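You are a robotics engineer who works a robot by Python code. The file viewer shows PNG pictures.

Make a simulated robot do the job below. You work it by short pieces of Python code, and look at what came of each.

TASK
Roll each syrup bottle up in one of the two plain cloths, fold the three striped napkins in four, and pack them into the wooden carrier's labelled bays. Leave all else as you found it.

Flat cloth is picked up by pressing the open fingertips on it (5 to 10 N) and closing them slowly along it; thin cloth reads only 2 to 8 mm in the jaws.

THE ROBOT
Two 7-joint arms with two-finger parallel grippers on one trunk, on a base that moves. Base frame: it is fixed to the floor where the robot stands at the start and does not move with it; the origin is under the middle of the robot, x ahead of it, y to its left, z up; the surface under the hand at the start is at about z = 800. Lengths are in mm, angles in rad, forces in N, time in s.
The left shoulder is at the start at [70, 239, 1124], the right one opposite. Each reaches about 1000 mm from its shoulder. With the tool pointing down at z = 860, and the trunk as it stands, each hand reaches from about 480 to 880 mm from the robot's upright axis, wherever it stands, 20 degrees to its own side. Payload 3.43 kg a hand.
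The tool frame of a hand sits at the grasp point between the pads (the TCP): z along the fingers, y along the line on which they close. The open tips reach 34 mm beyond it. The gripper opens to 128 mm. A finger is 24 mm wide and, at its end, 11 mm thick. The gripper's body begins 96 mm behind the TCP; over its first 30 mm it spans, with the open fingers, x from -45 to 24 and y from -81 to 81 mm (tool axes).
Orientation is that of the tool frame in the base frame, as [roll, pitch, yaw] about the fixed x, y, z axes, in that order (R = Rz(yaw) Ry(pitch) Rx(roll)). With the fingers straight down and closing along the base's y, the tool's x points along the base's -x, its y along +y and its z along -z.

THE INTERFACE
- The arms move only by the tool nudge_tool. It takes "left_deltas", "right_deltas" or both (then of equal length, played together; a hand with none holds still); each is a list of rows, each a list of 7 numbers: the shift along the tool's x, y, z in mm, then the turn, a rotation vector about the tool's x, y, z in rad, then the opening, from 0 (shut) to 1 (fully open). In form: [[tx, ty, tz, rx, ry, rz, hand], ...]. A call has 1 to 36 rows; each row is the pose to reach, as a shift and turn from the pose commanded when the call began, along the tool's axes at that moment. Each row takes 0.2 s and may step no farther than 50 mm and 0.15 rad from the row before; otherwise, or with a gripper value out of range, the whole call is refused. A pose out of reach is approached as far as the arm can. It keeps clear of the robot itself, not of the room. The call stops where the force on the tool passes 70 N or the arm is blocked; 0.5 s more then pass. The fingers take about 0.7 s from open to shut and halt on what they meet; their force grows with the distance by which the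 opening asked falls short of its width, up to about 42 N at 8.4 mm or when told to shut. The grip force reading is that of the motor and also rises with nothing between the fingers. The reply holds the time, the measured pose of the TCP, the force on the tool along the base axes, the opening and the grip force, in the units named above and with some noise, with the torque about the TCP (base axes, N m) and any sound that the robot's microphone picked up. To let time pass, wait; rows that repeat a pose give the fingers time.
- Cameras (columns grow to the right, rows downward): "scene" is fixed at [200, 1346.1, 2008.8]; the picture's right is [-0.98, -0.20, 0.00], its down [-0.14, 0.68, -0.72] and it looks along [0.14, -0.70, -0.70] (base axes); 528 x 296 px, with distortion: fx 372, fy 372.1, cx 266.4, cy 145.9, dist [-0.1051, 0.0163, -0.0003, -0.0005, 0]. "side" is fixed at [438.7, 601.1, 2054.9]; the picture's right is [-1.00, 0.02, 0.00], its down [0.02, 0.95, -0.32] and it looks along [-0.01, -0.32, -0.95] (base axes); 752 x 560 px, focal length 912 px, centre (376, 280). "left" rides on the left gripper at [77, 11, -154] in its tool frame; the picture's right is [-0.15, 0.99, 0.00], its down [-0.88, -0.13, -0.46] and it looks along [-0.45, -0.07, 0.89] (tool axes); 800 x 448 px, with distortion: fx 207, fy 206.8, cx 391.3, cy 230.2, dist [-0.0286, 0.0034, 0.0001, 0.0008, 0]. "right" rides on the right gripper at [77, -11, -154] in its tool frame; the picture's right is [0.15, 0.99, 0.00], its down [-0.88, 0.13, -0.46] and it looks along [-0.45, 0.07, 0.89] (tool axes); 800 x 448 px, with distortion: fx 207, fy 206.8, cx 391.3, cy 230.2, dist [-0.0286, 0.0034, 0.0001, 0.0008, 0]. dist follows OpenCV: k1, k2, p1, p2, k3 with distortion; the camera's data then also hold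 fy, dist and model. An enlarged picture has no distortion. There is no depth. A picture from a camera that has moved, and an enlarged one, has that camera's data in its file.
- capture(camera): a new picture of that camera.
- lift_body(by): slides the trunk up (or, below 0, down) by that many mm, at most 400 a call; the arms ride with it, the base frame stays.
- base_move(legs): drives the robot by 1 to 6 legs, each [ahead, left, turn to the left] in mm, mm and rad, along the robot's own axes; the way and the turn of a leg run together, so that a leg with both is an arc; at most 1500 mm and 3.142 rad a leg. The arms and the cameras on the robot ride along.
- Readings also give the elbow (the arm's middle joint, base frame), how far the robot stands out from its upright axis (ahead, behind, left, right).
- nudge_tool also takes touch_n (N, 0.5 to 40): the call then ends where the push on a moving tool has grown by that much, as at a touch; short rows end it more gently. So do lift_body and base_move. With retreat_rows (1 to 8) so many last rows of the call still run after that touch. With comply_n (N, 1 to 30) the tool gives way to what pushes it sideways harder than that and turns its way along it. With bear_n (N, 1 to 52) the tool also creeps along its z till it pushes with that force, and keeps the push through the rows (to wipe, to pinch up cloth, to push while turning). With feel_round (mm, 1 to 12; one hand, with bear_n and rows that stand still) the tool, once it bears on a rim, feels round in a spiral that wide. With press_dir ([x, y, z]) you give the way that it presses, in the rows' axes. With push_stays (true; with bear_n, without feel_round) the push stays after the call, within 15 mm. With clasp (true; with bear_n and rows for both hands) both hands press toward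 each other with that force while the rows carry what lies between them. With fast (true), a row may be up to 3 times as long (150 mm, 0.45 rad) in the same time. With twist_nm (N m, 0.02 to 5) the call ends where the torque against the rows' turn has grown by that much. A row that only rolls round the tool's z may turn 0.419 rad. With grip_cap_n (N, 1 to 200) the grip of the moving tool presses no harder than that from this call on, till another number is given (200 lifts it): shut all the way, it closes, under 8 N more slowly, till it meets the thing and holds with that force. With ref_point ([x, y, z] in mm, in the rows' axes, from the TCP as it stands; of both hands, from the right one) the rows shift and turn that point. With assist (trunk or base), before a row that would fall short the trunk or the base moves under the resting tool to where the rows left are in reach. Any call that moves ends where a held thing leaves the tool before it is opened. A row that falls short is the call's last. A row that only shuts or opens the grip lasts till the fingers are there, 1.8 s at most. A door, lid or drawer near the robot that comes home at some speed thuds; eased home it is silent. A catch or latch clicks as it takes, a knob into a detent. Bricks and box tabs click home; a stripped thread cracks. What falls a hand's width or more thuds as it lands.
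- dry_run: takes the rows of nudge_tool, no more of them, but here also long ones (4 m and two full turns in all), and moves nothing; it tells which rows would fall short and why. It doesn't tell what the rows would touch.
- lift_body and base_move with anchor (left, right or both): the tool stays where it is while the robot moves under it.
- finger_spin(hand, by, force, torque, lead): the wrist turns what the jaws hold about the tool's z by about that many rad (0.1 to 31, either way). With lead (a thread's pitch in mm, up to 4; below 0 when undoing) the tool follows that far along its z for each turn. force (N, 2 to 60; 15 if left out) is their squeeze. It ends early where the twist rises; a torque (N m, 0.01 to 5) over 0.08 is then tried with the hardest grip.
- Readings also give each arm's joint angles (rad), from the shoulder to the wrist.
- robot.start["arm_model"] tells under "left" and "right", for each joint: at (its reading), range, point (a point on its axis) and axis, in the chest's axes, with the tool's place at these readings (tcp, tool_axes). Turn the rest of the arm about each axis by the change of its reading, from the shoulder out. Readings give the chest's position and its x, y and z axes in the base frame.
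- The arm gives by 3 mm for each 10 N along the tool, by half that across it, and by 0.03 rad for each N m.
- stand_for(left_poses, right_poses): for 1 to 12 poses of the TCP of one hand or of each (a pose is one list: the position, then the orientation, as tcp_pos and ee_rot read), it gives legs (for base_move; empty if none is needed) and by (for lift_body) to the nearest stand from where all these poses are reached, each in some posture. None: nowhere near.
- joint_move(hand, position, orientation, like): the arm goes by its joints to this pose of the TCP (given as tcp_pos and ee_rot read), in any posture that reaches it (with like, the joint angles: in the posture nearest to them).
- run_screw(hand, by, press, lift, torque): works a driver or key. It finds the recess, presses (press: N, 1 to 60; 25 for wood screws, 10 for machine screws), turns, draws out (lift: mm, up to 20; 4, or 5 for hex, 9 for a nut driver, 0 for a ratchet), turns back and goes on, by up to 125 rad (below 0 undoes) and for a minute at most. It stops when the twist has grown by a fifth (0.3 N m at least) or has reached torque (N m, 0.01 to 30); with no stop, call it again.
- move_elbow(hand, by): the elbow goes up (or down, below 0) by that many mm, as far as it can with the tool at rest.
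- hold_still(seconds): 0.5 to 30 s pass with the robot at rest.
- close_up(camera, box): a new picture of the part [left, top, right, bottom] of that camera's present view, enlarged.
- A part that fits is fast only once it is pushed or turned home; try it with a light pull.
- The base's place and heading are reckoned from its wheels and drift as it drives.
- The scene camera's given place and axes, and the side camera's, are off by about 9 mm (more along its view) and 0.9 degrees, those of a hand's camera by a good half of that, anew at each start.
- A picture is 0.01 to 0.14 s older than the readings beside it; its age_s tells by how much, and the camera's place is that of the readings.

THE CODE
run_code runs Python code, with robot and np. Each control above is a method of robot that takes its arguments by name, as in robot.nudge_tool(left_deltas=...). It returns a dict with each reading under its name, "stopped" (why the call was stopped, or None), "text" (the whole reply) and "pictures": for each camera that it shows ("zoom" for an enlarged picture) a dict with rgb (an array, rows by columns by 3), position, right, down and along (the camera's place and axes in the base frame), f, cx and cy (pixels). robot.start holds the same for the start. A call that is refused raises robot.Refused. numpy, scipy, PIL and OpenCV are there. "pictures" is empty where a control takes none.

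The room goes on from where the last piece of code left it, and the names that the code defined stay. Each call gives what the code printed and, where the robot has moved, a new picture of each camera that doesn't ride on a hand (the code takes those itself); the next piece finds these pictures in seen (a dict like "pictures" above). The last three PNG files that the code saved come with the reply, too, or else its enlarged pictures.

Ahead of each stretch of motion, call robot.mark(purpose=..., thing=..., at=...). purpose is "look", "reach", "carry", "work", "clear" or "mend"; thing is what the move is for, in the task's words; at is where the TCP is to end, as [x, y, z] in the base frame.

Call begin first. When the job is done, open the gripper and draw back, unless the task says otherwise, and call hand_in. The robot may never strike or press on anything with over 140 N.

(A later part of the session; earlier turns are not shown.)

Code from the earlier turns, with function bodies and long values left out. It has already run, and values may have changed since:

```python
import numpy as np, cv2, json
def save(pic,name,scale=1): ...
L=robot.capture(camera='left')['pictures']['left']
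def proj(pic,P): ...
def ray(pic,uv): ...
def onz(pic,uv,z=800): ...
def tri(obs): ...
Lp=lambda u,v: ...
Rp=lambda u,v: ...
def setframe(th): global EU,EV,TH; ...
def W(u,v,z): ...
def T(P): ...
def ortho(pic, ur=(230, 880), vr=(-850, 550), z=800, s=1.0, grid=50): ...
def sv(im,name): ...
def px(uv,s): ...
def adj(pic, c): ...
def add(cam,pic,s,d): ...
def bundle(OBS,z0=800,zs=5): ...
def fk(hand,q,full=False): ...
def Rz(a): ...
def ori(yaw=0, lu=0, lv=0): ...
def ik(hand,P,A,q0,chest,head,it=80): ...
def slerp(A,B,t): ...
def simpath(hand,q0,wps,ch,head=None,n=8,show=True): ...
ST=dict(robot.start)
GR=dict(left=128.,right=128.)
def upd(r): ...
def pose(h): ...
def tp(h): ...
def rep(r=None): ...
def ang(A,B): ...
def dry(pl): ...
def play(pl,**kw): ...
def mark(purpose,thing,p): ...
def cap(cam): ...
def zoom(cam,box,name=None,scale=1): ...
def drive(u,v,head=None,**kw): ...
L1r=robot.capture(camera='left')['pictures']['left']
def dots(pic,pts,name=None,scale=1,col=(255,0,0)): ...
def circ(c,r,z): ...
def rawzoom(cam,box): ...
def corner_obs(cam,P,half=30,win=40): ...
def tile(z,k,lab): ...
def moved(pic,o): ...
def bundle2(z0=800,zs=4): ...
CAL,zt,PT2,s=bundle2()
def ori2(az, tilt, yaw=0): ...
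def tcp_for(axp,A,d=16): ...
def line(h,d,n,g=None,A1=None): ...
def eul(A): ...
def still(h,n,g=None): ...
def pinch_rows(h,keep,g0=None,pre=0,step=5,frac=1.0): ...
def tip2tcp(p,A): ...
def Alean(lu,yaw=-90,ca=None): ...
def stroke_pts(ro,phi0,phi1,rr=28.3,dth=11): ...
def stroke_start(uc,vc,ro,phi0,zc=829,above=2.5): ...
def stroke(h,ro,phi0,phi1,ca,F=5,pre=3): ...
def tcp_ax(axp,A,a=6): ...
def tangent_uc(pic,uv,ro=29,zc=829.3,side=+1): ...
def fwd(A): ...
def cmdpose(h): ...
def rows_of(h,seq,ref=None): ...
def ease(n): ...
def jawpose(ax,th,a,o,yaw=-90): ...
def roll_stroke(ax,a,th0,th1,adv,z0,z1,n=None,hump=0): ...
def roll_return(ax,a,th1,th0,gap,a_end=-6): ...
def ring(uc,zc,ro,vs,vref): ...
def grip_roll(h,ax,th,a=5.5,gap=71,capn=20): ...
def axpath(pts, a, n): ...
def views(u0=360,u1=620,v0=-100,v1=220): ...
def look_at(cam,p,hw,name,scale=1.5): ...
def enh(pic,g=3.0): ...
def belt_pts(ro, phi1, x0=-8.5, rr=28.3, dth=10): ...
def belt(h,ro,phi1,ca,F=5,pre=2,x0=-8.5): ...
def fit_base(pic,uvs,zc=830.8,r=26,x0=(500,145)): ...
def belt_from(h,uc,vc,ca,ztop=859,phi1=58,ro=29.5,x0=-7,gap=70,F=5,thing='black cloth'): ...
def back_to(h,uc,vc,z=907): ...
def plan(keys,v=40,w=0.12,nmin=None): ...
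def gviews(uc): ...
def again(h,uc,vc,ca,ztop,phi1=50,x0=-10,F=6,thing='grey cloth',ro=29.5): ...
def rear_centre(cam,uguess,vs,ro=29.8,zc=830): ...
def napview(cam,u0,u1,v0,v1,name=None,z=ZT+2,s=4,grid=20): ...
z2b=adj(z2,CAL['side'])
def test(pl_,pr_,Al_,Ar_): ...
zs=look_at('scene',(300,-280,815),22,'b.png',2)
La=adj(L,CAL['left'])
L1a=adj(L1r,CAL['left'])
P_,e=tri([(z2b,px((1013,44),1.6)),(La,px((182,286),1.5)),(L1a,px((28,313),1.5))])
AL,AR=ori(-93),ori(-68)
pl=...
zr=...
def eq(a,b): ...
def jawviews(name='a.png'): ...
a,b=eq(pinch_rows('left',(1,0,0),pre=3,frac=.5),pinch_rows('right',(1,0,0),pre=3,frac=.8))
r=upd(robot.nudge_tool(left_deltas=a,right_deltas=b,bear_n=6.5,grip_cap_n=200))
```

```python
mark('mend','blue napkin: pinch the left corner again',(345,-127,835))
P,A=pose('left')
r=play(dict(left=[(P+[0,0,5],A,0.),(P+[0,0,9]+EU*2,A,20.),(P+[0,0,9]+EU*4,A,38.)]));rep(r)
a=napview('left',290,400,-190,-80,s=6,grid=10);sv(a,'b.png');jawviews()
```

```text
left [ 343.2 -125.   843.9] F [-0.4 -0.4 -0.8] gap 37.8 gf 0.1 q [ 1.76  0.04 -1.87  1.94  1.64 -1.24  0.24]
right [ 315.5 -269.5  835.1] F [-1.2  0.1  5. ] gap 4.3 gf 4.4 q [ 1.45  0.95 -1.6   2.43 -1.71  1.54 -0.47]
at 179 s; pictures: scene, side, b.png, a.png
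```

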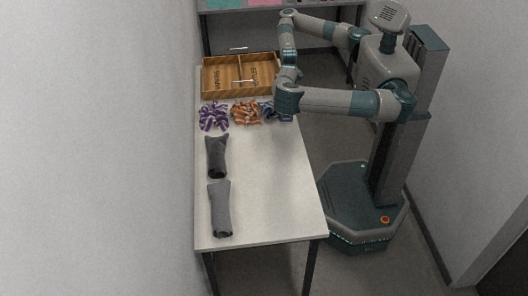

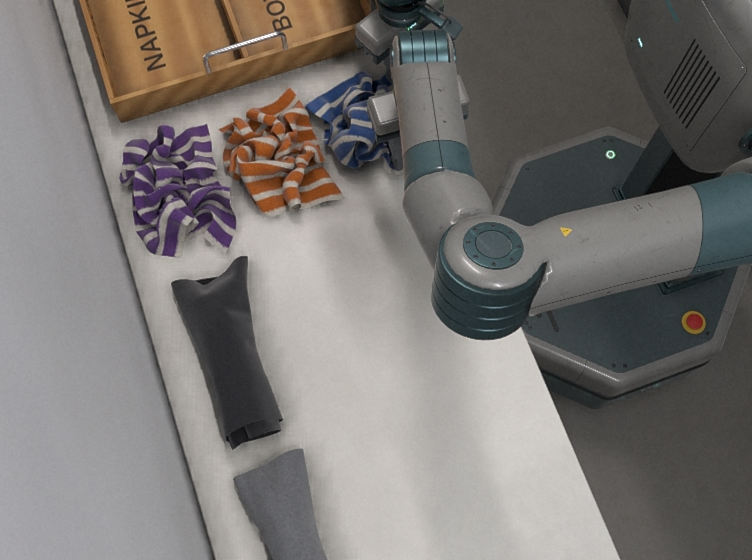

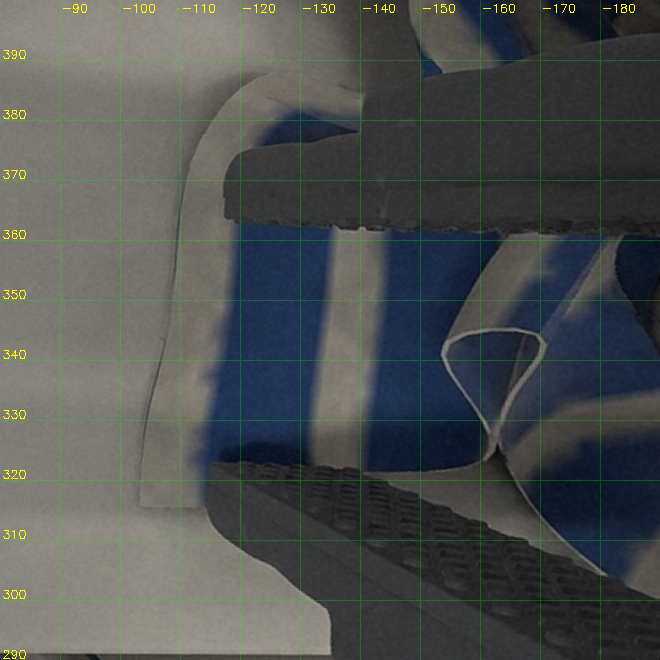

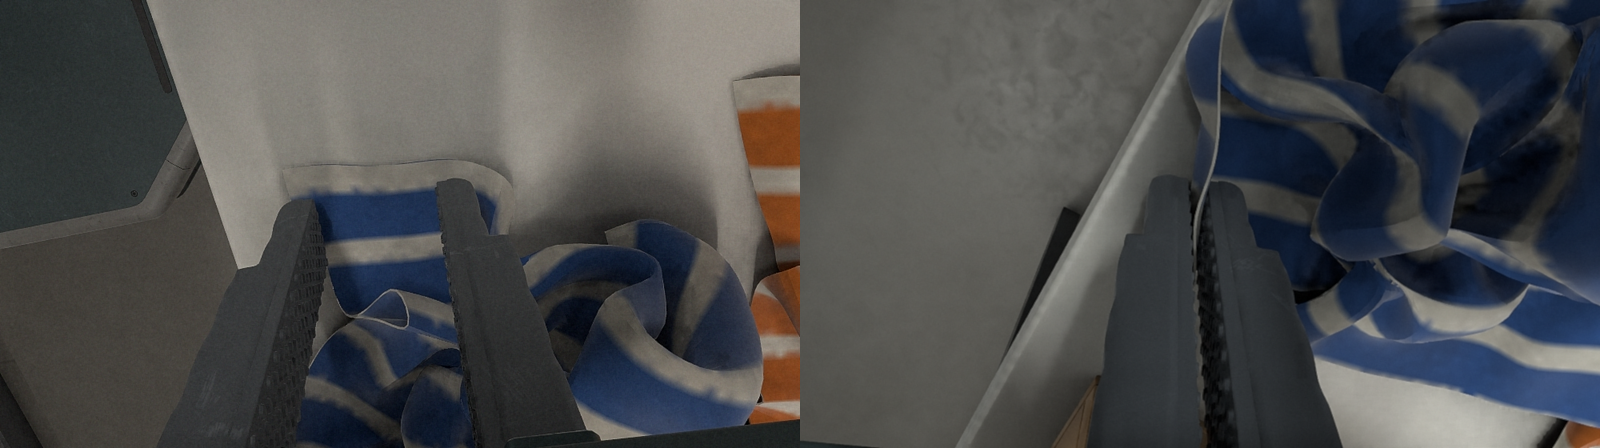

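```python
def diag(corner,az,near=14,span=36):
    d=np.array([np.cos(np.radians(az)),np.sin(np.radians(az))]);return np.array(corner)+d*(near+span/2)
c=diag((316,-103),-45);AL=ori(-135);print(c)
AR=ori(-85,0,-14);tr=tp('right')
P,A=pose('right');P=cmdpose('right')[0]
r=play(dict(right=[(P+[0,0,1.2],A,0.),(P+[0,0,1.2],A,0.)]));rep(r)
pl=plan(dict(left=[((c[0]+2,c[1]+4,848),slerp(pose('left')[1],AL,.6),36),((c[0],c[1],836),AL,36)],
             right=[(tip2tcp((tr[0],tr[1]-4,812),AR),AR,0),(None,AR,0)]),v=[20,8])
r=dry(pl)
if 'every row' in r['text'] and ST['right_gripper_force']>10:
    r=play(pl);rep(r);jawviews()
```

```text
[ 338.63 -125.63]
left [ 343.3 -125.   843.9] F [-0.2 -0.3 -0.7] gap 37.8 gf 0.0 q [ 1.76  0.04 -1.87  1.94  1.64 -1.24  0.24]
right [ 315.1 -269.9  835.2] F [-0.5  0.3  2.3] gap 1.8 gf 42.4 q [ 1.45  0.95 -1.6   2.43 -1.71  1.54 -0.47]
8 rows; every row is in reach
left [ 339.2 -125.5  835.6] F [0.  0.7 0. ] gap 34.8 gf 0.0 q [ 1.72  0.04 -1.86  1.94  1.62 -1.26 -0.48]
right [ 315.3 -281.5  844.6] F [-0.5  0.8 -0.4] gap 1.8 gf 41.8 q [ 1.39  1.14 -1.51  2.4  -1.63  1.32 -0.4 ]
at 182 s; pictures: scene, side, a.png
```

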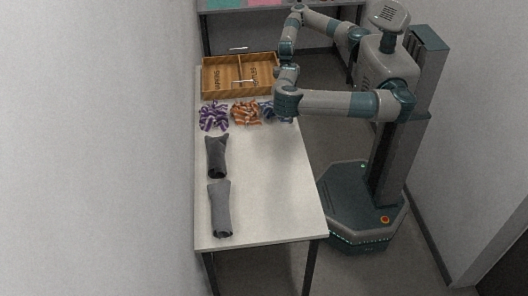

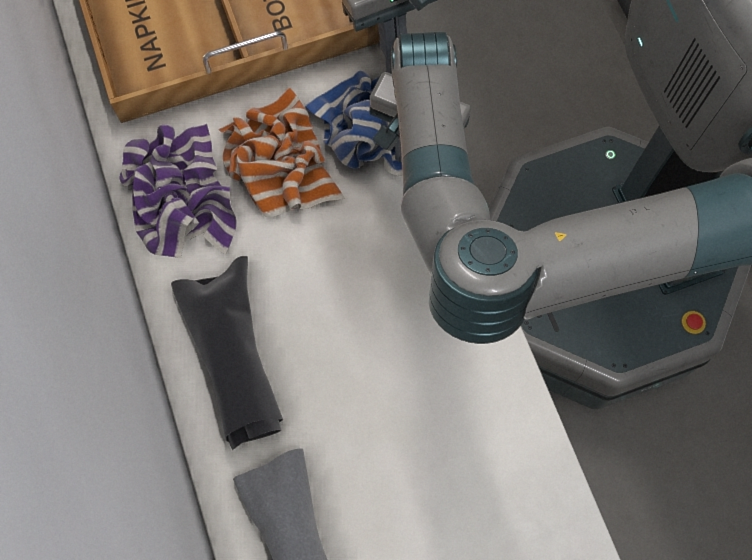

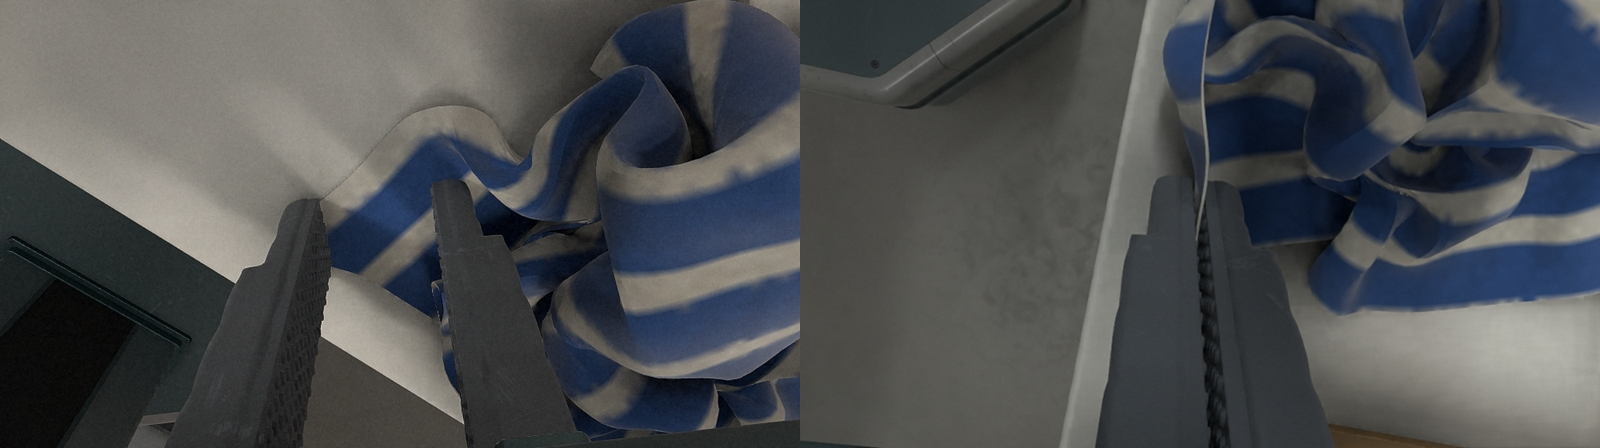

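```python
mark('work','blue napkin: pinch the left corner',(345,-132,835))
r=upd(robot.nudge_tool(left_deltas=pinch_rows('left',(1,-1,0),pre=4,frac=.5,step=4),bear_n=8));GR.update(left=0);rep(r)
jawviews()
```

```text
left [ 344.3 -131.2  834.9] F [-0.1  1.7  7.2] gap 0.0 gf 32.2 q [ 1.71  0.03 -1.85  1.91  1.62 -1.26 -0.51]
right [ 315.2 -281.4  844.6] F [-0.4  1.  -0.7] gap 1.8 gf 42.0 q [ 1.39  1.14 -1.51  2.4  -1.63  1.32 -0.4 ]
at 185 s; pictures: scene, side, a.png
```

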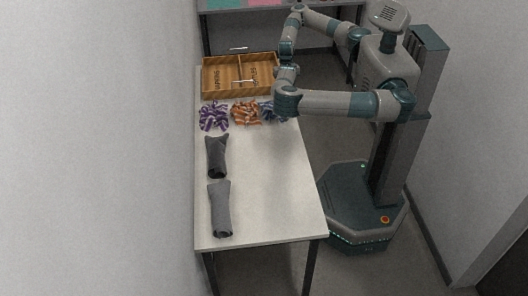

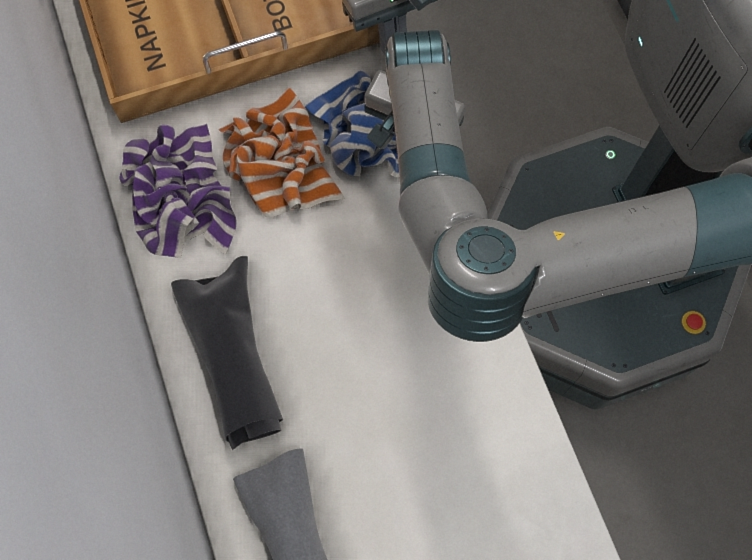

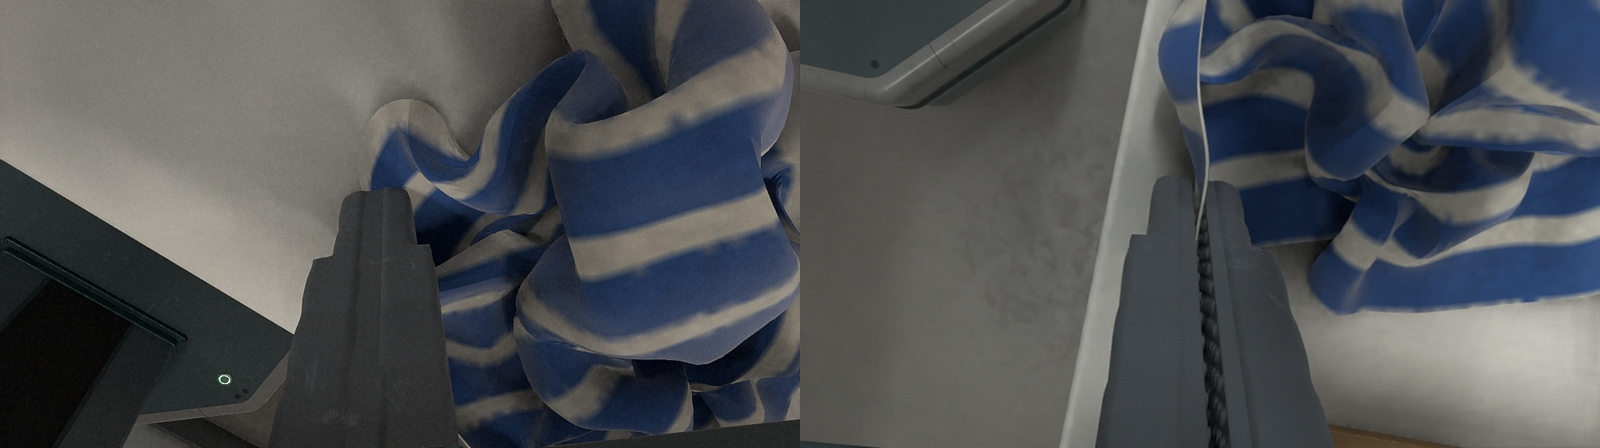

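```python
for h in('left','right'):
    P,A=pose(h);print(h,ST[h+'_ee_rot'],'y axis',T(A[:,1]).round(4).tolist(),'x axis',T(A[:,0]).round(4).tolist())
r=robot.capture(camera='left');print([k for k in r.keys()])
tq=[]
for i in range(6):
    r=robot.capture(camera='left')
    if 'left_wrist_torque' in r: tq.append(r['left_wrist_torque']+r['left_wrist_force']+r['left_ee_rot'])
np.set_printoptions(precision=3);print(np.array(tq));print(r['text'][:400])
```

```text
left [-3.136, 0.005, 1.107] y axis [0.7062, -0.708, -0.0056] x axis [0.708, 0.7062, -0.005]
right [3.122, -0.241, 1.983] y axis [0.9962, 0.0845, 0.019] x axis [-0.0866, 0.9672, 0.2387]
['stopped', 'text', 'taken', 'pictures']
[]
taken
at 185 s; pictures: none, as the robot has not moved
```

```python
np.set_printoptions(precision=2)
print('torque pressed',T(ST['left_wrist_torque']))
mark('mend','blue napkin: left corner',(344,-128,860))
P,A=pose('left')
r=play(dict(left=[(P+[0,0,6],A,0.),(P+[0,0,16],A,0.),(P+[0,0,24],A,0.)]));rep(r);print('torque free',T(ST['left_wrist_torque']))
a=napview('left',290,410,-190,-70,s=5,grid=10);b=napview('right',290,410,-190,-70,s=5,grid=10);sv(np.hstack([a,b]),'b.png');jawviews()
```

```text
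torque pressed [-0.09  0.22  0.01]
left [ 344.6 -130.9  858.5] F [ 0.8  0.8 -1. ] gap 0.0 gf 32.7 q [ 1.74  0.04 -1.82  1.92  1.66 -1.29 -0.52]
right [ 315.4 -281.5  844.7] F [-0.4  1.  -0.2] gap 1.8 gf 42.4 q [ 1.39  1.14 -1.51  2.4  -1.63  1.32 -0.4 ]
torque free [-0.15  0.13  0.  ]
at 186 s; pictures: scene, side, b.png, a.png
```

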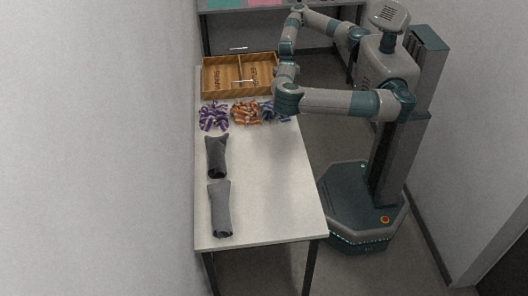

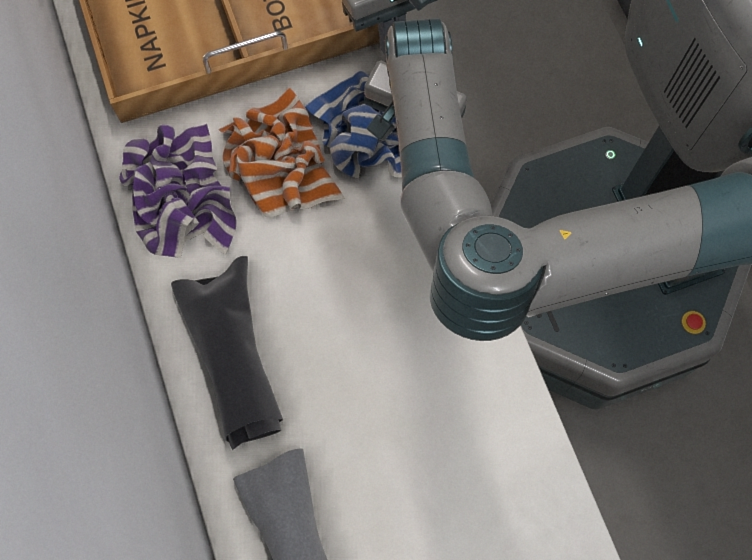

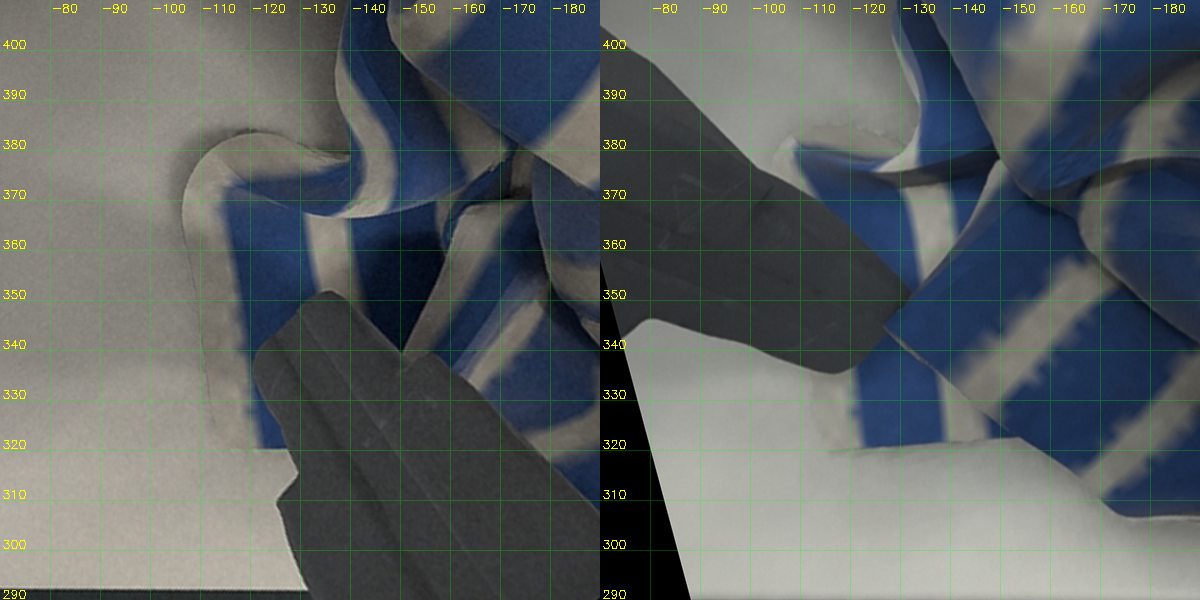

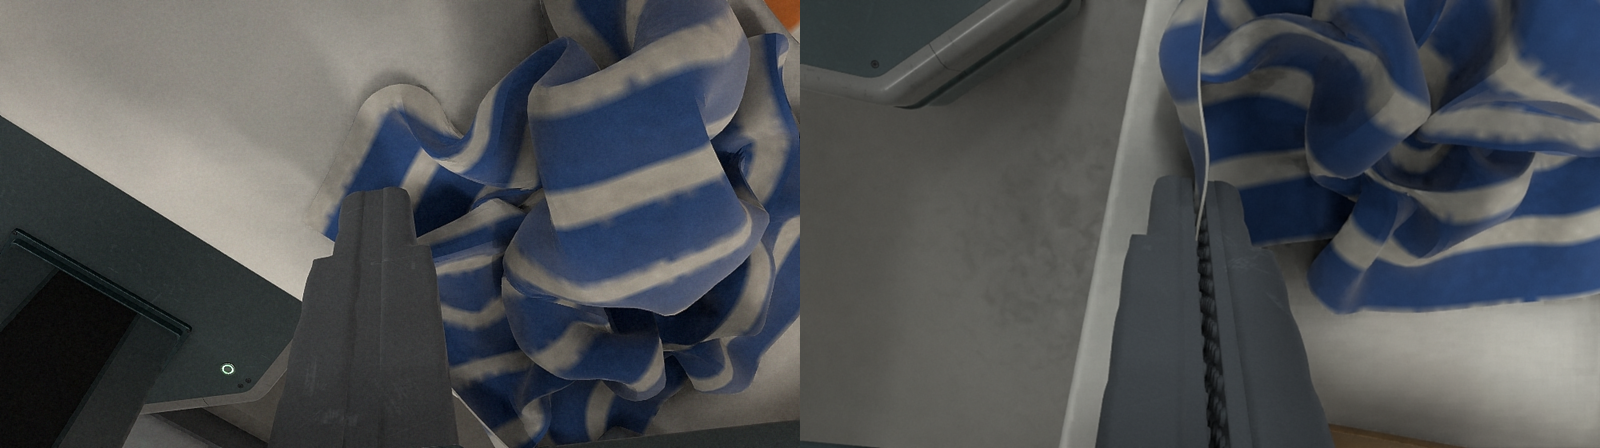

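```python
AL=ori(-100)
mark('mend','blue napkin: draw the left corner out',(320,-85,835))
r=play(plan(dict(left=[((336,-128,846),ori(-115),0),((334,-128,835.5),AL,0)]),v=[14,8]))
P,A=pose('left')
rows=still('left',2)+[[*map(float,A.T@(W(-14,46,0)*s_)),0,0,0,0] for s_ in ease(5)]
r=upd(robot.nudge_tool(left_deltas=rows,bear_n=5));rep(r)
t=tp('left')
r=play(plan(dict(left=[((t[0]+4,t[1],850),AL,14),((t[0]+22,t[1]-4,856),AL,44)]),v=12));rep(r)
a=napview('left',280,420,-180,-40,s=4.5,grid=10);b=napview('right',280,420,-180,-40,s=4.5,grid=10);sv(np.hstack([a,b]),'b.png');jawviews()
```

```text
left [320.5 -83.5 835. ] F [-0.  -2.2  3.8] gap 0.0 gf 32.2 q [ 1.74  0.12 -1.88  2.08  1.57 -1.24  0.2 ]
right [ 315.3 -281.4  844.5] F [ 0.1  0.8 -0.7] gap 1.8 gf 41.9 q [ 1.39  1.14 -1.51  2.4  -1.63  1.32 -0.4 ]
left [341.8 -86.6 855.3] F [-1.  -0.1  0.3] gap 44.0 gf 0.0 q [ 1.76  0.13 -1.85  2.02  1.63 -1.26  0.12]
right [ 315.4 -281.4  844.6] F [-0.   0.9 -0.2] gap 1.8 gf 42.0 q [ 1.39  1.14 -1.51  2.4  -1.63  1.33 -0.4 ]
at 191 s; pictures: scene, side, b.png, a.png
```

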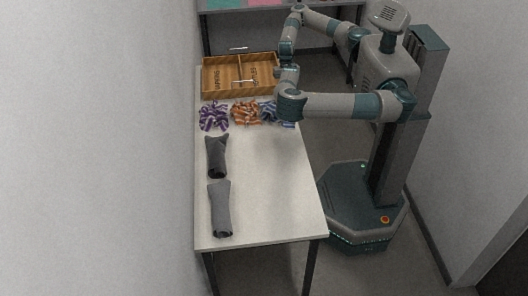

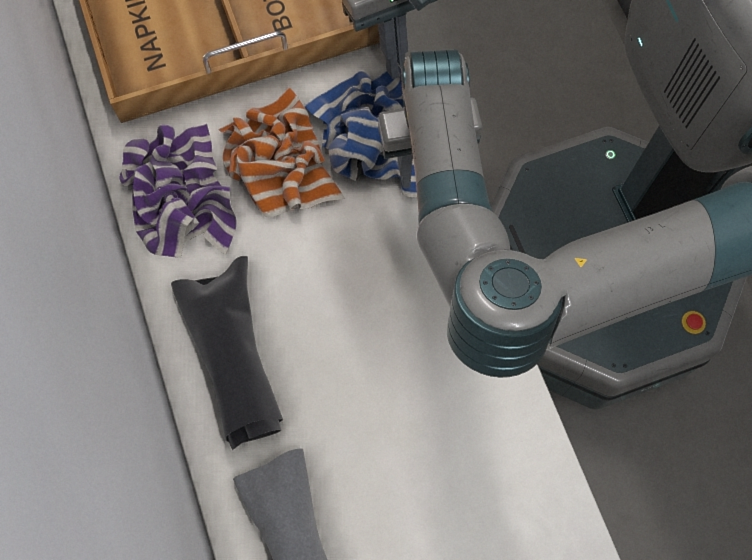

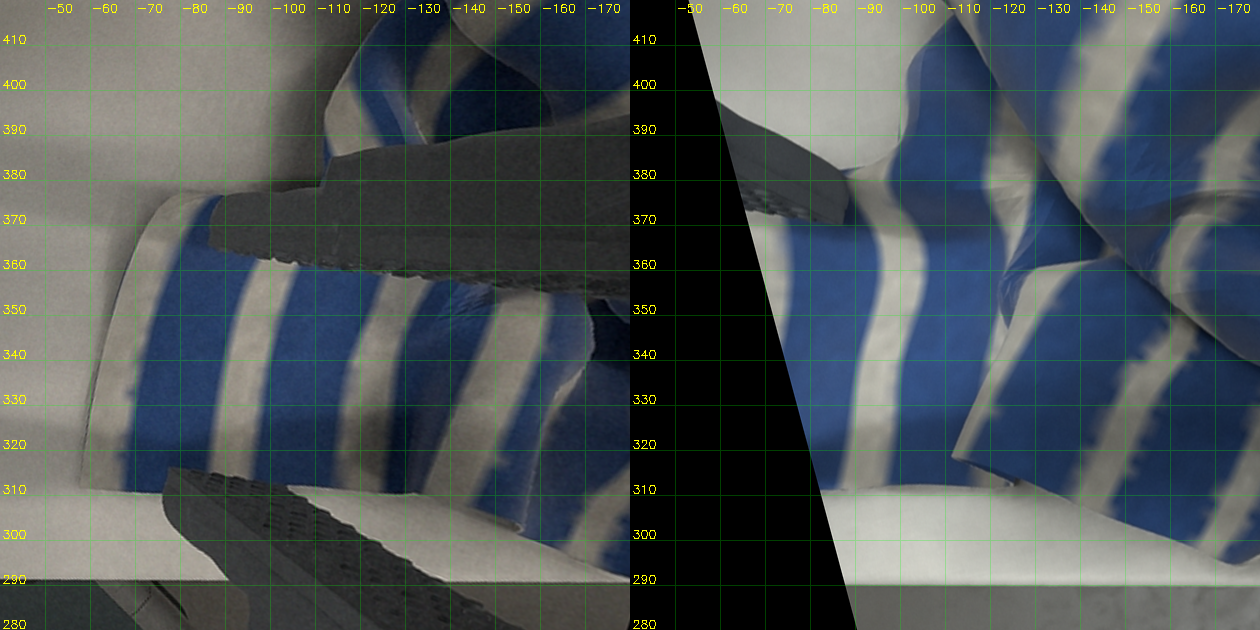

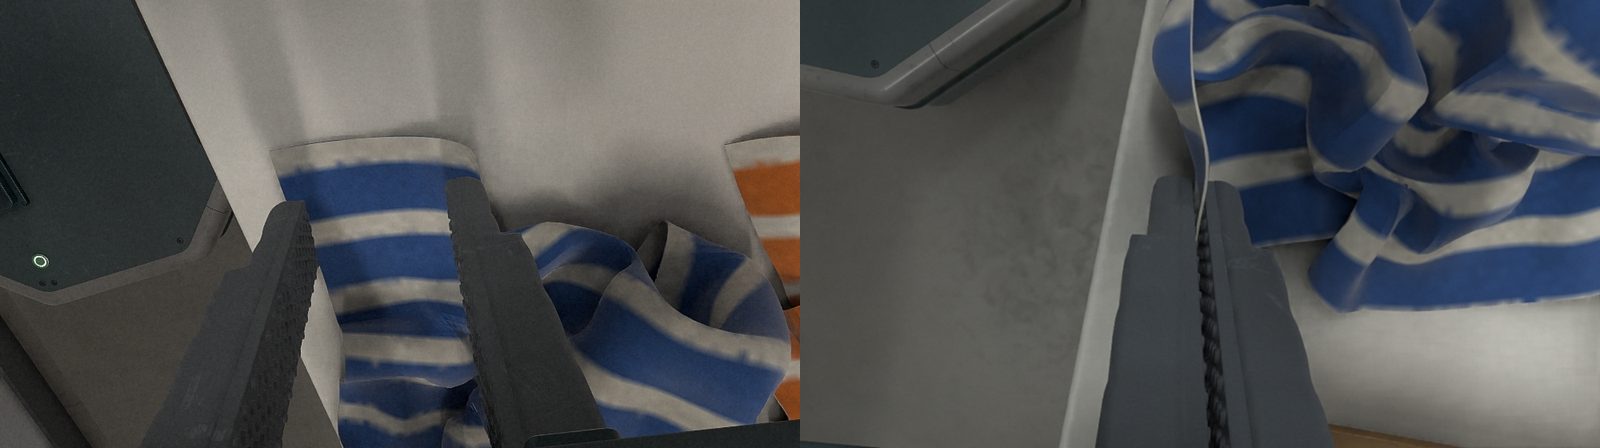

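```python
r=play(plan(dict(left=[((346,-81.5,835.5),AL,44)]),v=9))
mark('work','blue napkin: pinch the left corner',(352,-82,835))
rows=pinch_rows('left',(1,0,0),pre=3,frac=.6,step=5)
r=upd(robot.nudge_tool(left_deltas=rows[:7],bear_n=8));GR['left']=rows[6][6]*128;rep(r);print(T(ST['left_wrist_torque']))
zoom('left',[330,160,450,260],'a.png',1.3);look_at('right',(345,-80,810),70,'b.png',1.3);
```

```text
left [351.1 -82.3 835.3] F [-1.4  0.3  7.4] gap 22.1 gf 0.0 q [ 1.72  0.14 -1.87  2.    1.59 -1.25  0.09]
right [ 315.1 -281.3  844.6] F [ 0.   0.9 -0.5] gap 1.8 gf 42.0 q [ 1.39  1.14 -1.51  2.4  -1.63  1.32 -0.4 ]
[-0.06  0.01  0.01]
at 194 s; pictures: scene, side, a.png, b.png
```

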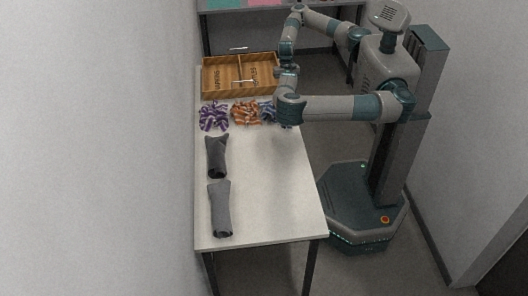

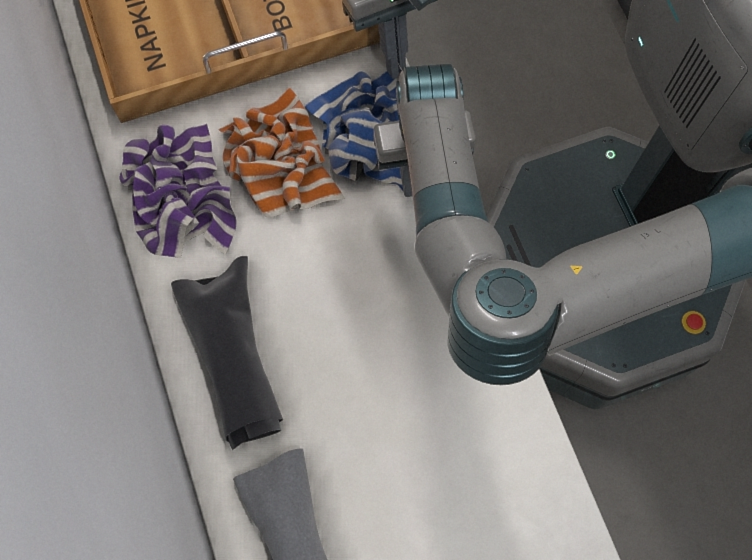

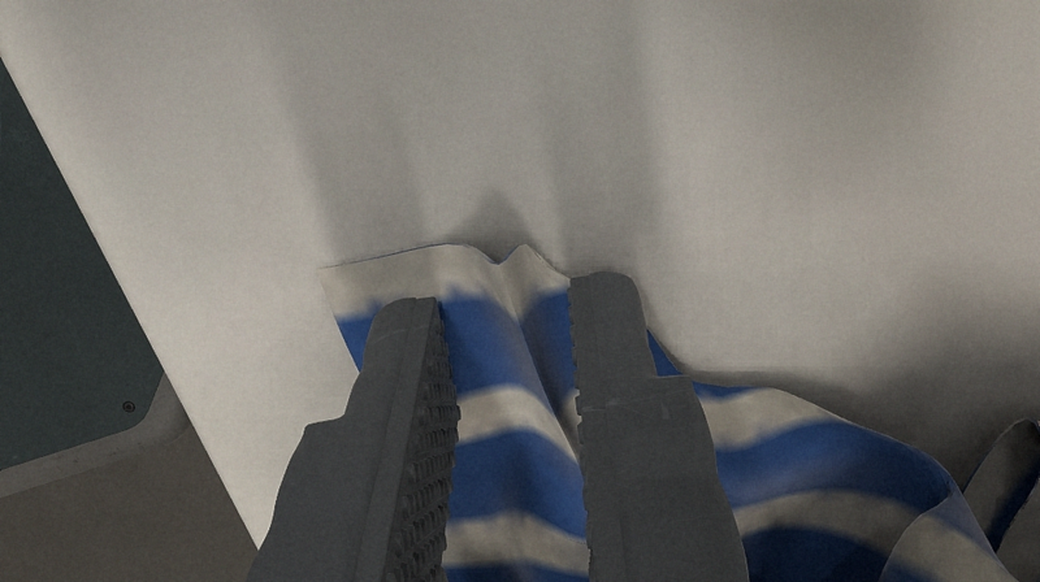

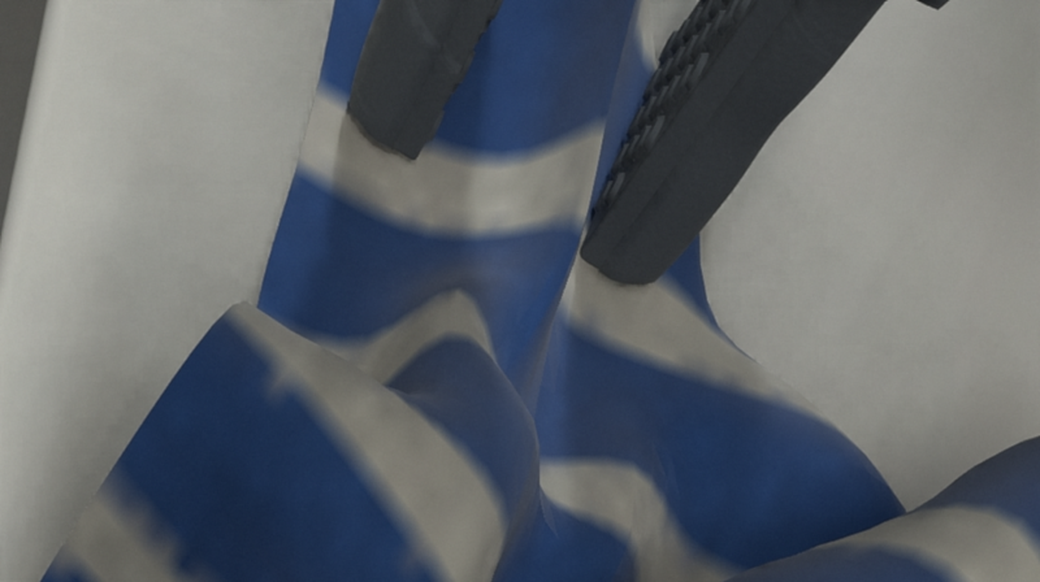

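```python
def shut_firm(hands):
    w=[h for h in hands if ST[h+'_gripper_force']<25]
    if w: upd(robot.nudge_tool(**{h+'_deltas':[[0,0,-.8,0,0,0,0.]]*2 for h in w}))
r=upd(robot.nudge_tool(left_deltas=pinch_rows('left',(1,0,0),g0=23,frac=.5,step=5),bear_n=8));GR.update(left=0);shut_firm(['left']);rep(r)
jawviews()
```

```text
left [356.2 -83.1 835.2] F [-1.6 -1.   8. ] gap 1.9 gf 42.0 q [ 1.72  0.14 -1.87  1.99  1.59 -1.25  0.08]
right [ 315.1 -281.3  844.7] F [-0.   0.9 -0.7] gap 1.8 gf 42.1 q [ 1.39  1.14 -1.51  2.4  -1.63  1.32 -0.4 ]
at 195 s; pictures: scene, side, a.png
```

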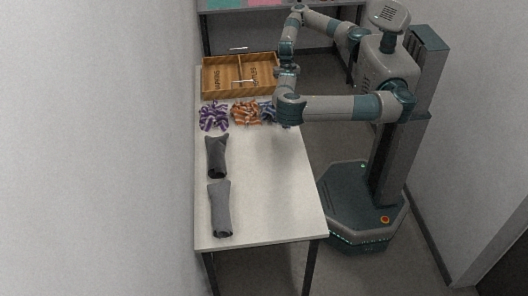

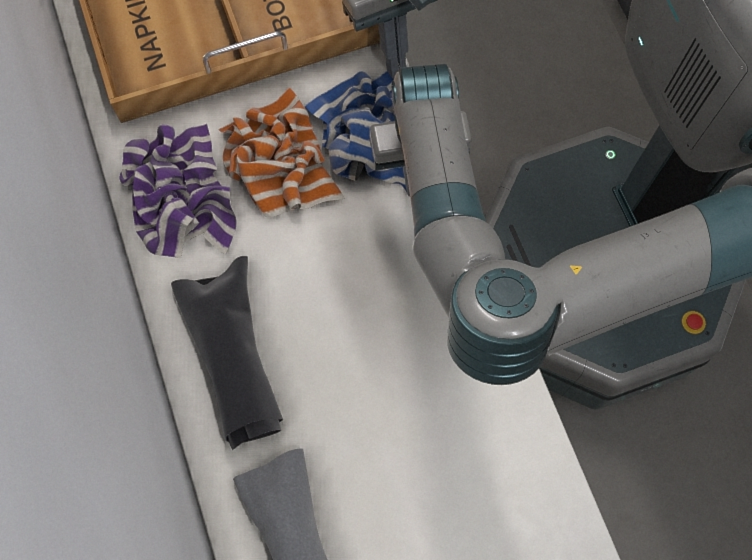

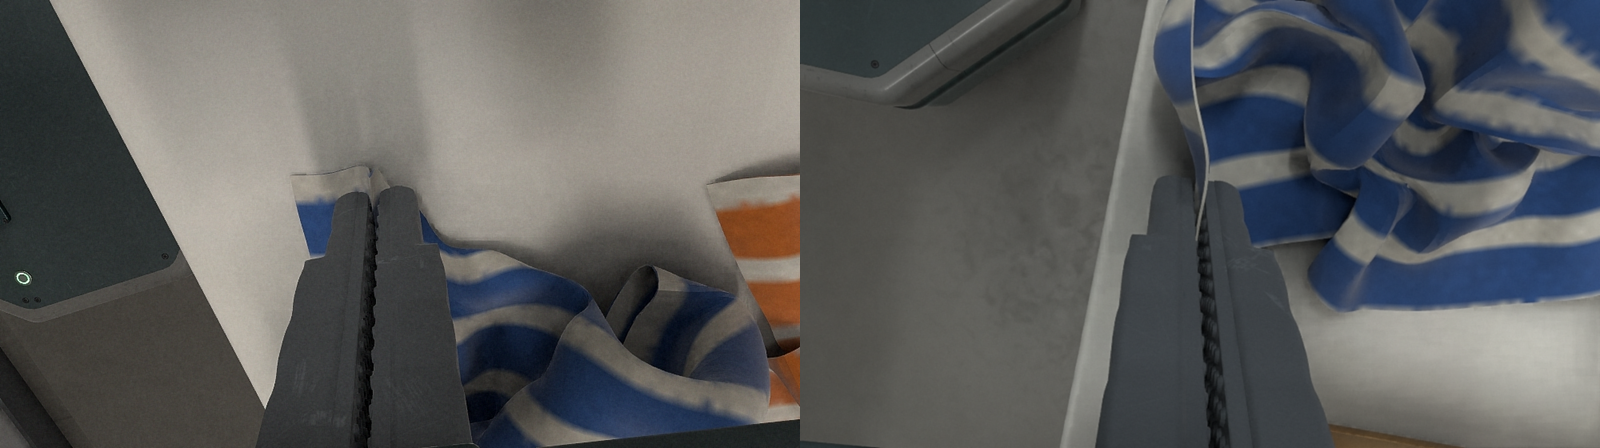

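```python
A0=ori(-90);Ah=ori(-90,-10)
def two(pts,wid,dz=0,du=0,A=None):
    # pts: (u, v_centre, z_tip, lean)
    return dict(left=[(tip2tcp((u+du/2,v+w/2,z-dz/2),ori(-90,l)),ori(-90,l),0) for (u,v,z,l),w in zip(pts,np.broadcast_to(wid,len(pts)))],
                right=[(tip2tcp((u-du/2,v-w/2,z+dz/2),ori(-90,l)),ori(-90,l),0) for (u,v,z,l),w in zip(pts,np.broadcast_to(wid,len(pts)))])
pl=plan(two([(350,-170,900,-3),(372,-130,1020,-10),(385,100,1065,-12)],[186,190,192],dz=22),v=[28,36,40]);r=dry(pl)
if 'every row' in r['text']:
    mark('carry','blue napkin to the free part of the table',(380,196,1088))
    r=play(pl);rep(r)
    look_at('scene',(385,100,930),60,'a.png',2);look_at('side',(385,100,930),170,'b.png',1.3);save(cap('right'),'c.png',1.5)
```

```text
15 rows; every row is in reach
left [ 379.4  194.7 1088.4] F [ 0.3 -0.2 -0.6] gap 1.9 gf 42.3 q [ 2.14  0.87 -1.64  2.22  1.88 -1.61 -0.22]
right [ 378.7    3.4 1109.3] F [-0.6  0.8  0.7] gap 1.8 gf 41.9 q [ 1.97  0.21 -1.38  1.92 -1.32  1.72  0.18]
at 201 s; pictures: scene, side, a.png, b.png, c.png
```

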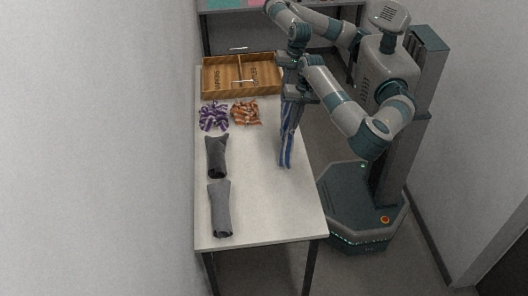

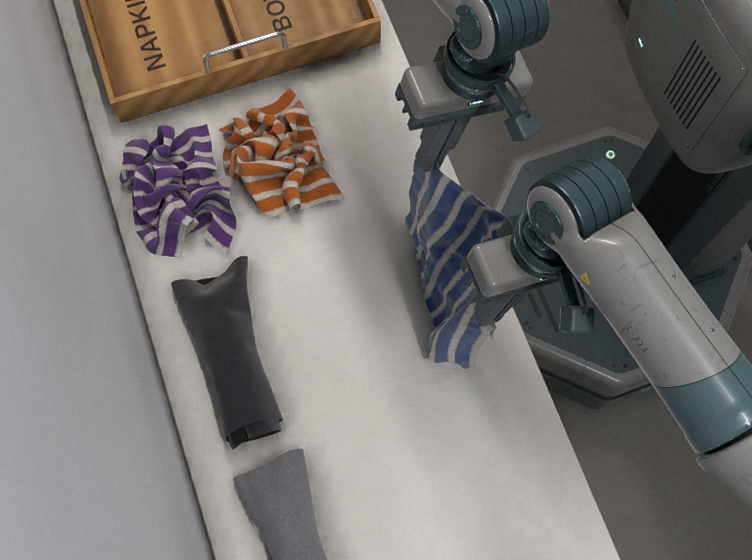

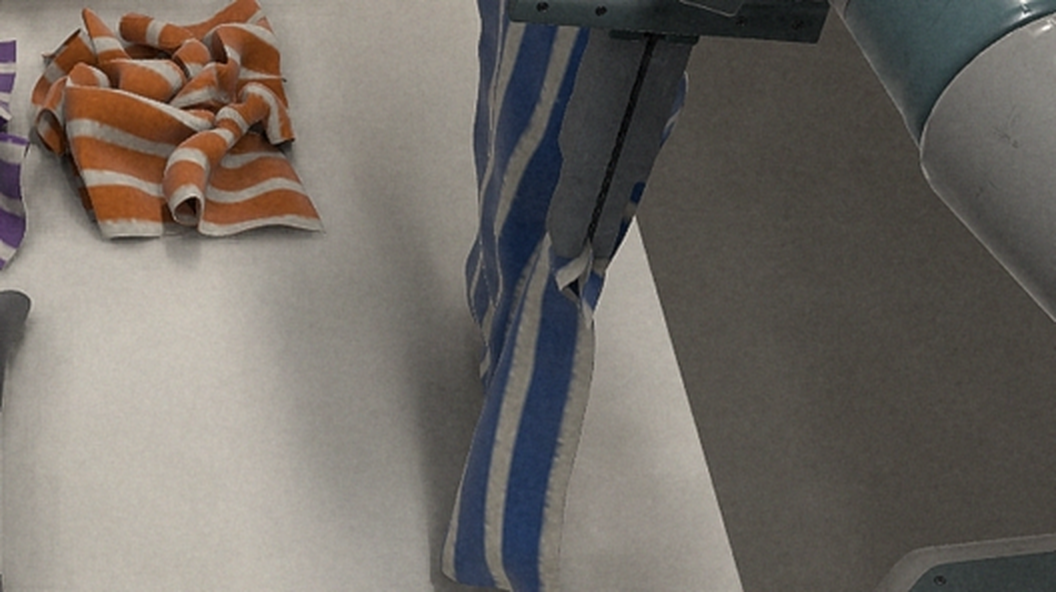

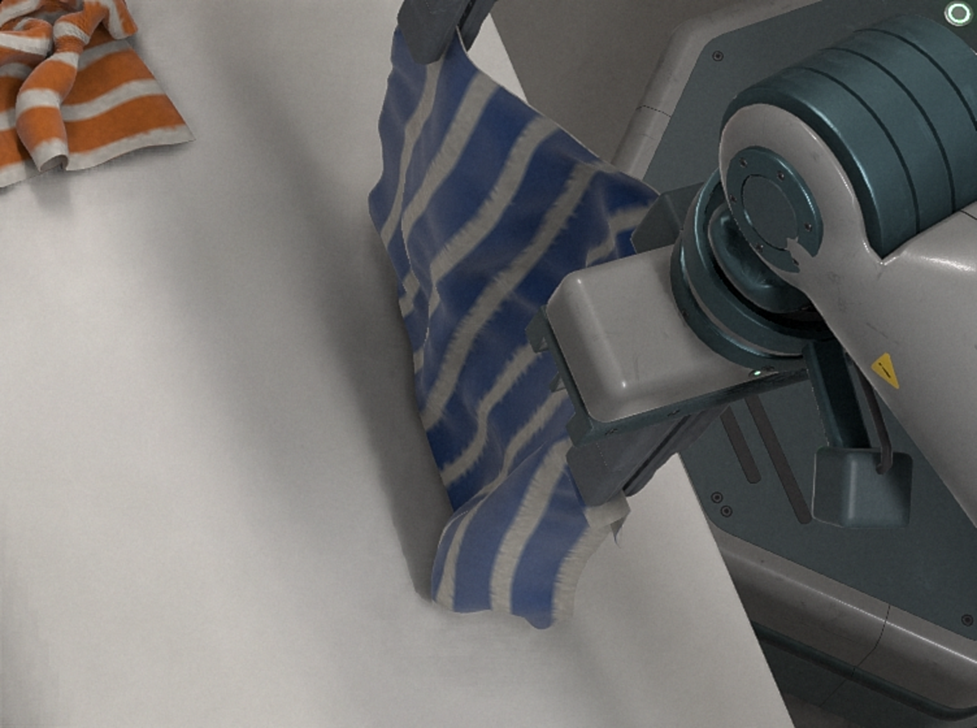

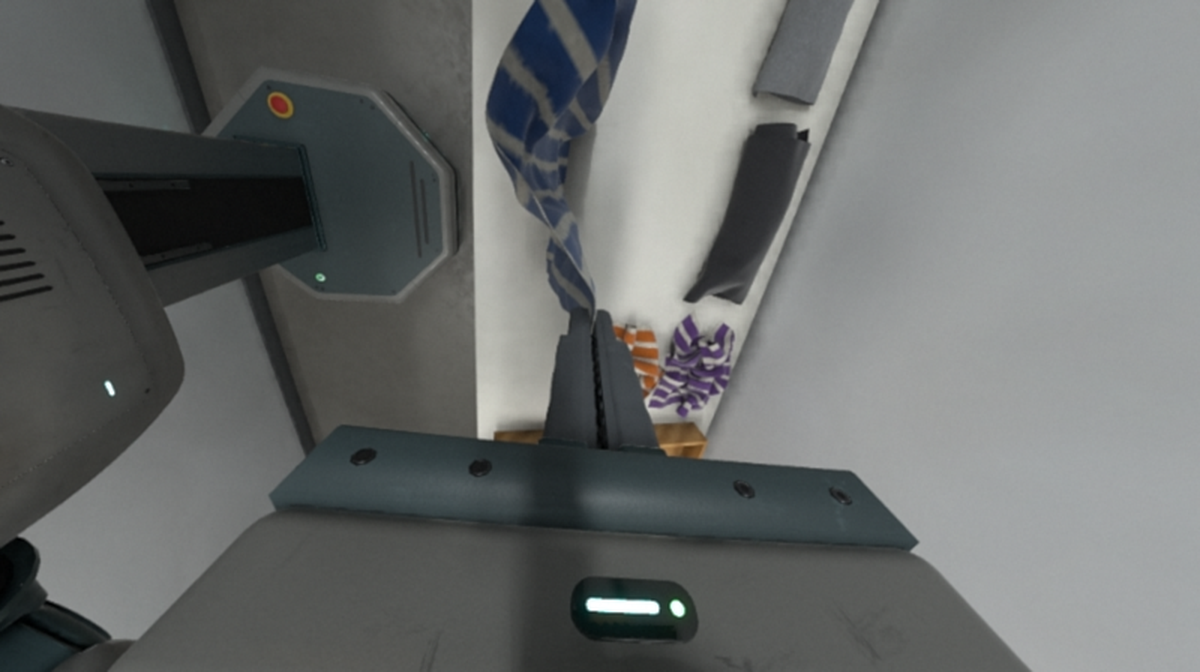

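```python
mark('work','blue napkin: stretch it flat',(380,220,1098))
r=play(dict(left=line('left',(0,34,10),8),right=line('right',(0,-34,10),8)),touch_n=3);rep(r)
print('width',tp('left')[1]-tp('right')[1])
look_at('scene',(385,100,930),80,'a.png',2);zs=look_at('side',(385,100,930),170,'b.png',1.3);save(cap('right'),'c.png',1.5)
```

```text
STOPPED: stopped in row 8 (right hand): the force on the tool changed by as much as was asked; the commanded pose now lies on the row's line, as far along as the tool got
left [ 379.2  226.7 1096.8] F [ 1.1 -0.7 -0.2] gap 1.9 gf 41.5 q [ 2.14  0.95 -1.62  2.21  1.89 -1.65 -0.3 ]
right [ 378.1  -28.1 1118.5] F [0.2 2.2 0.1] gap 1.8 gf 42.0 q [ 1.98  0.28 -1.37  1.96 -1.29  1.73  0.15]
width 254.81523614102662
at 205 s; pictures: scene, side, a.png, b.png, c.png
```

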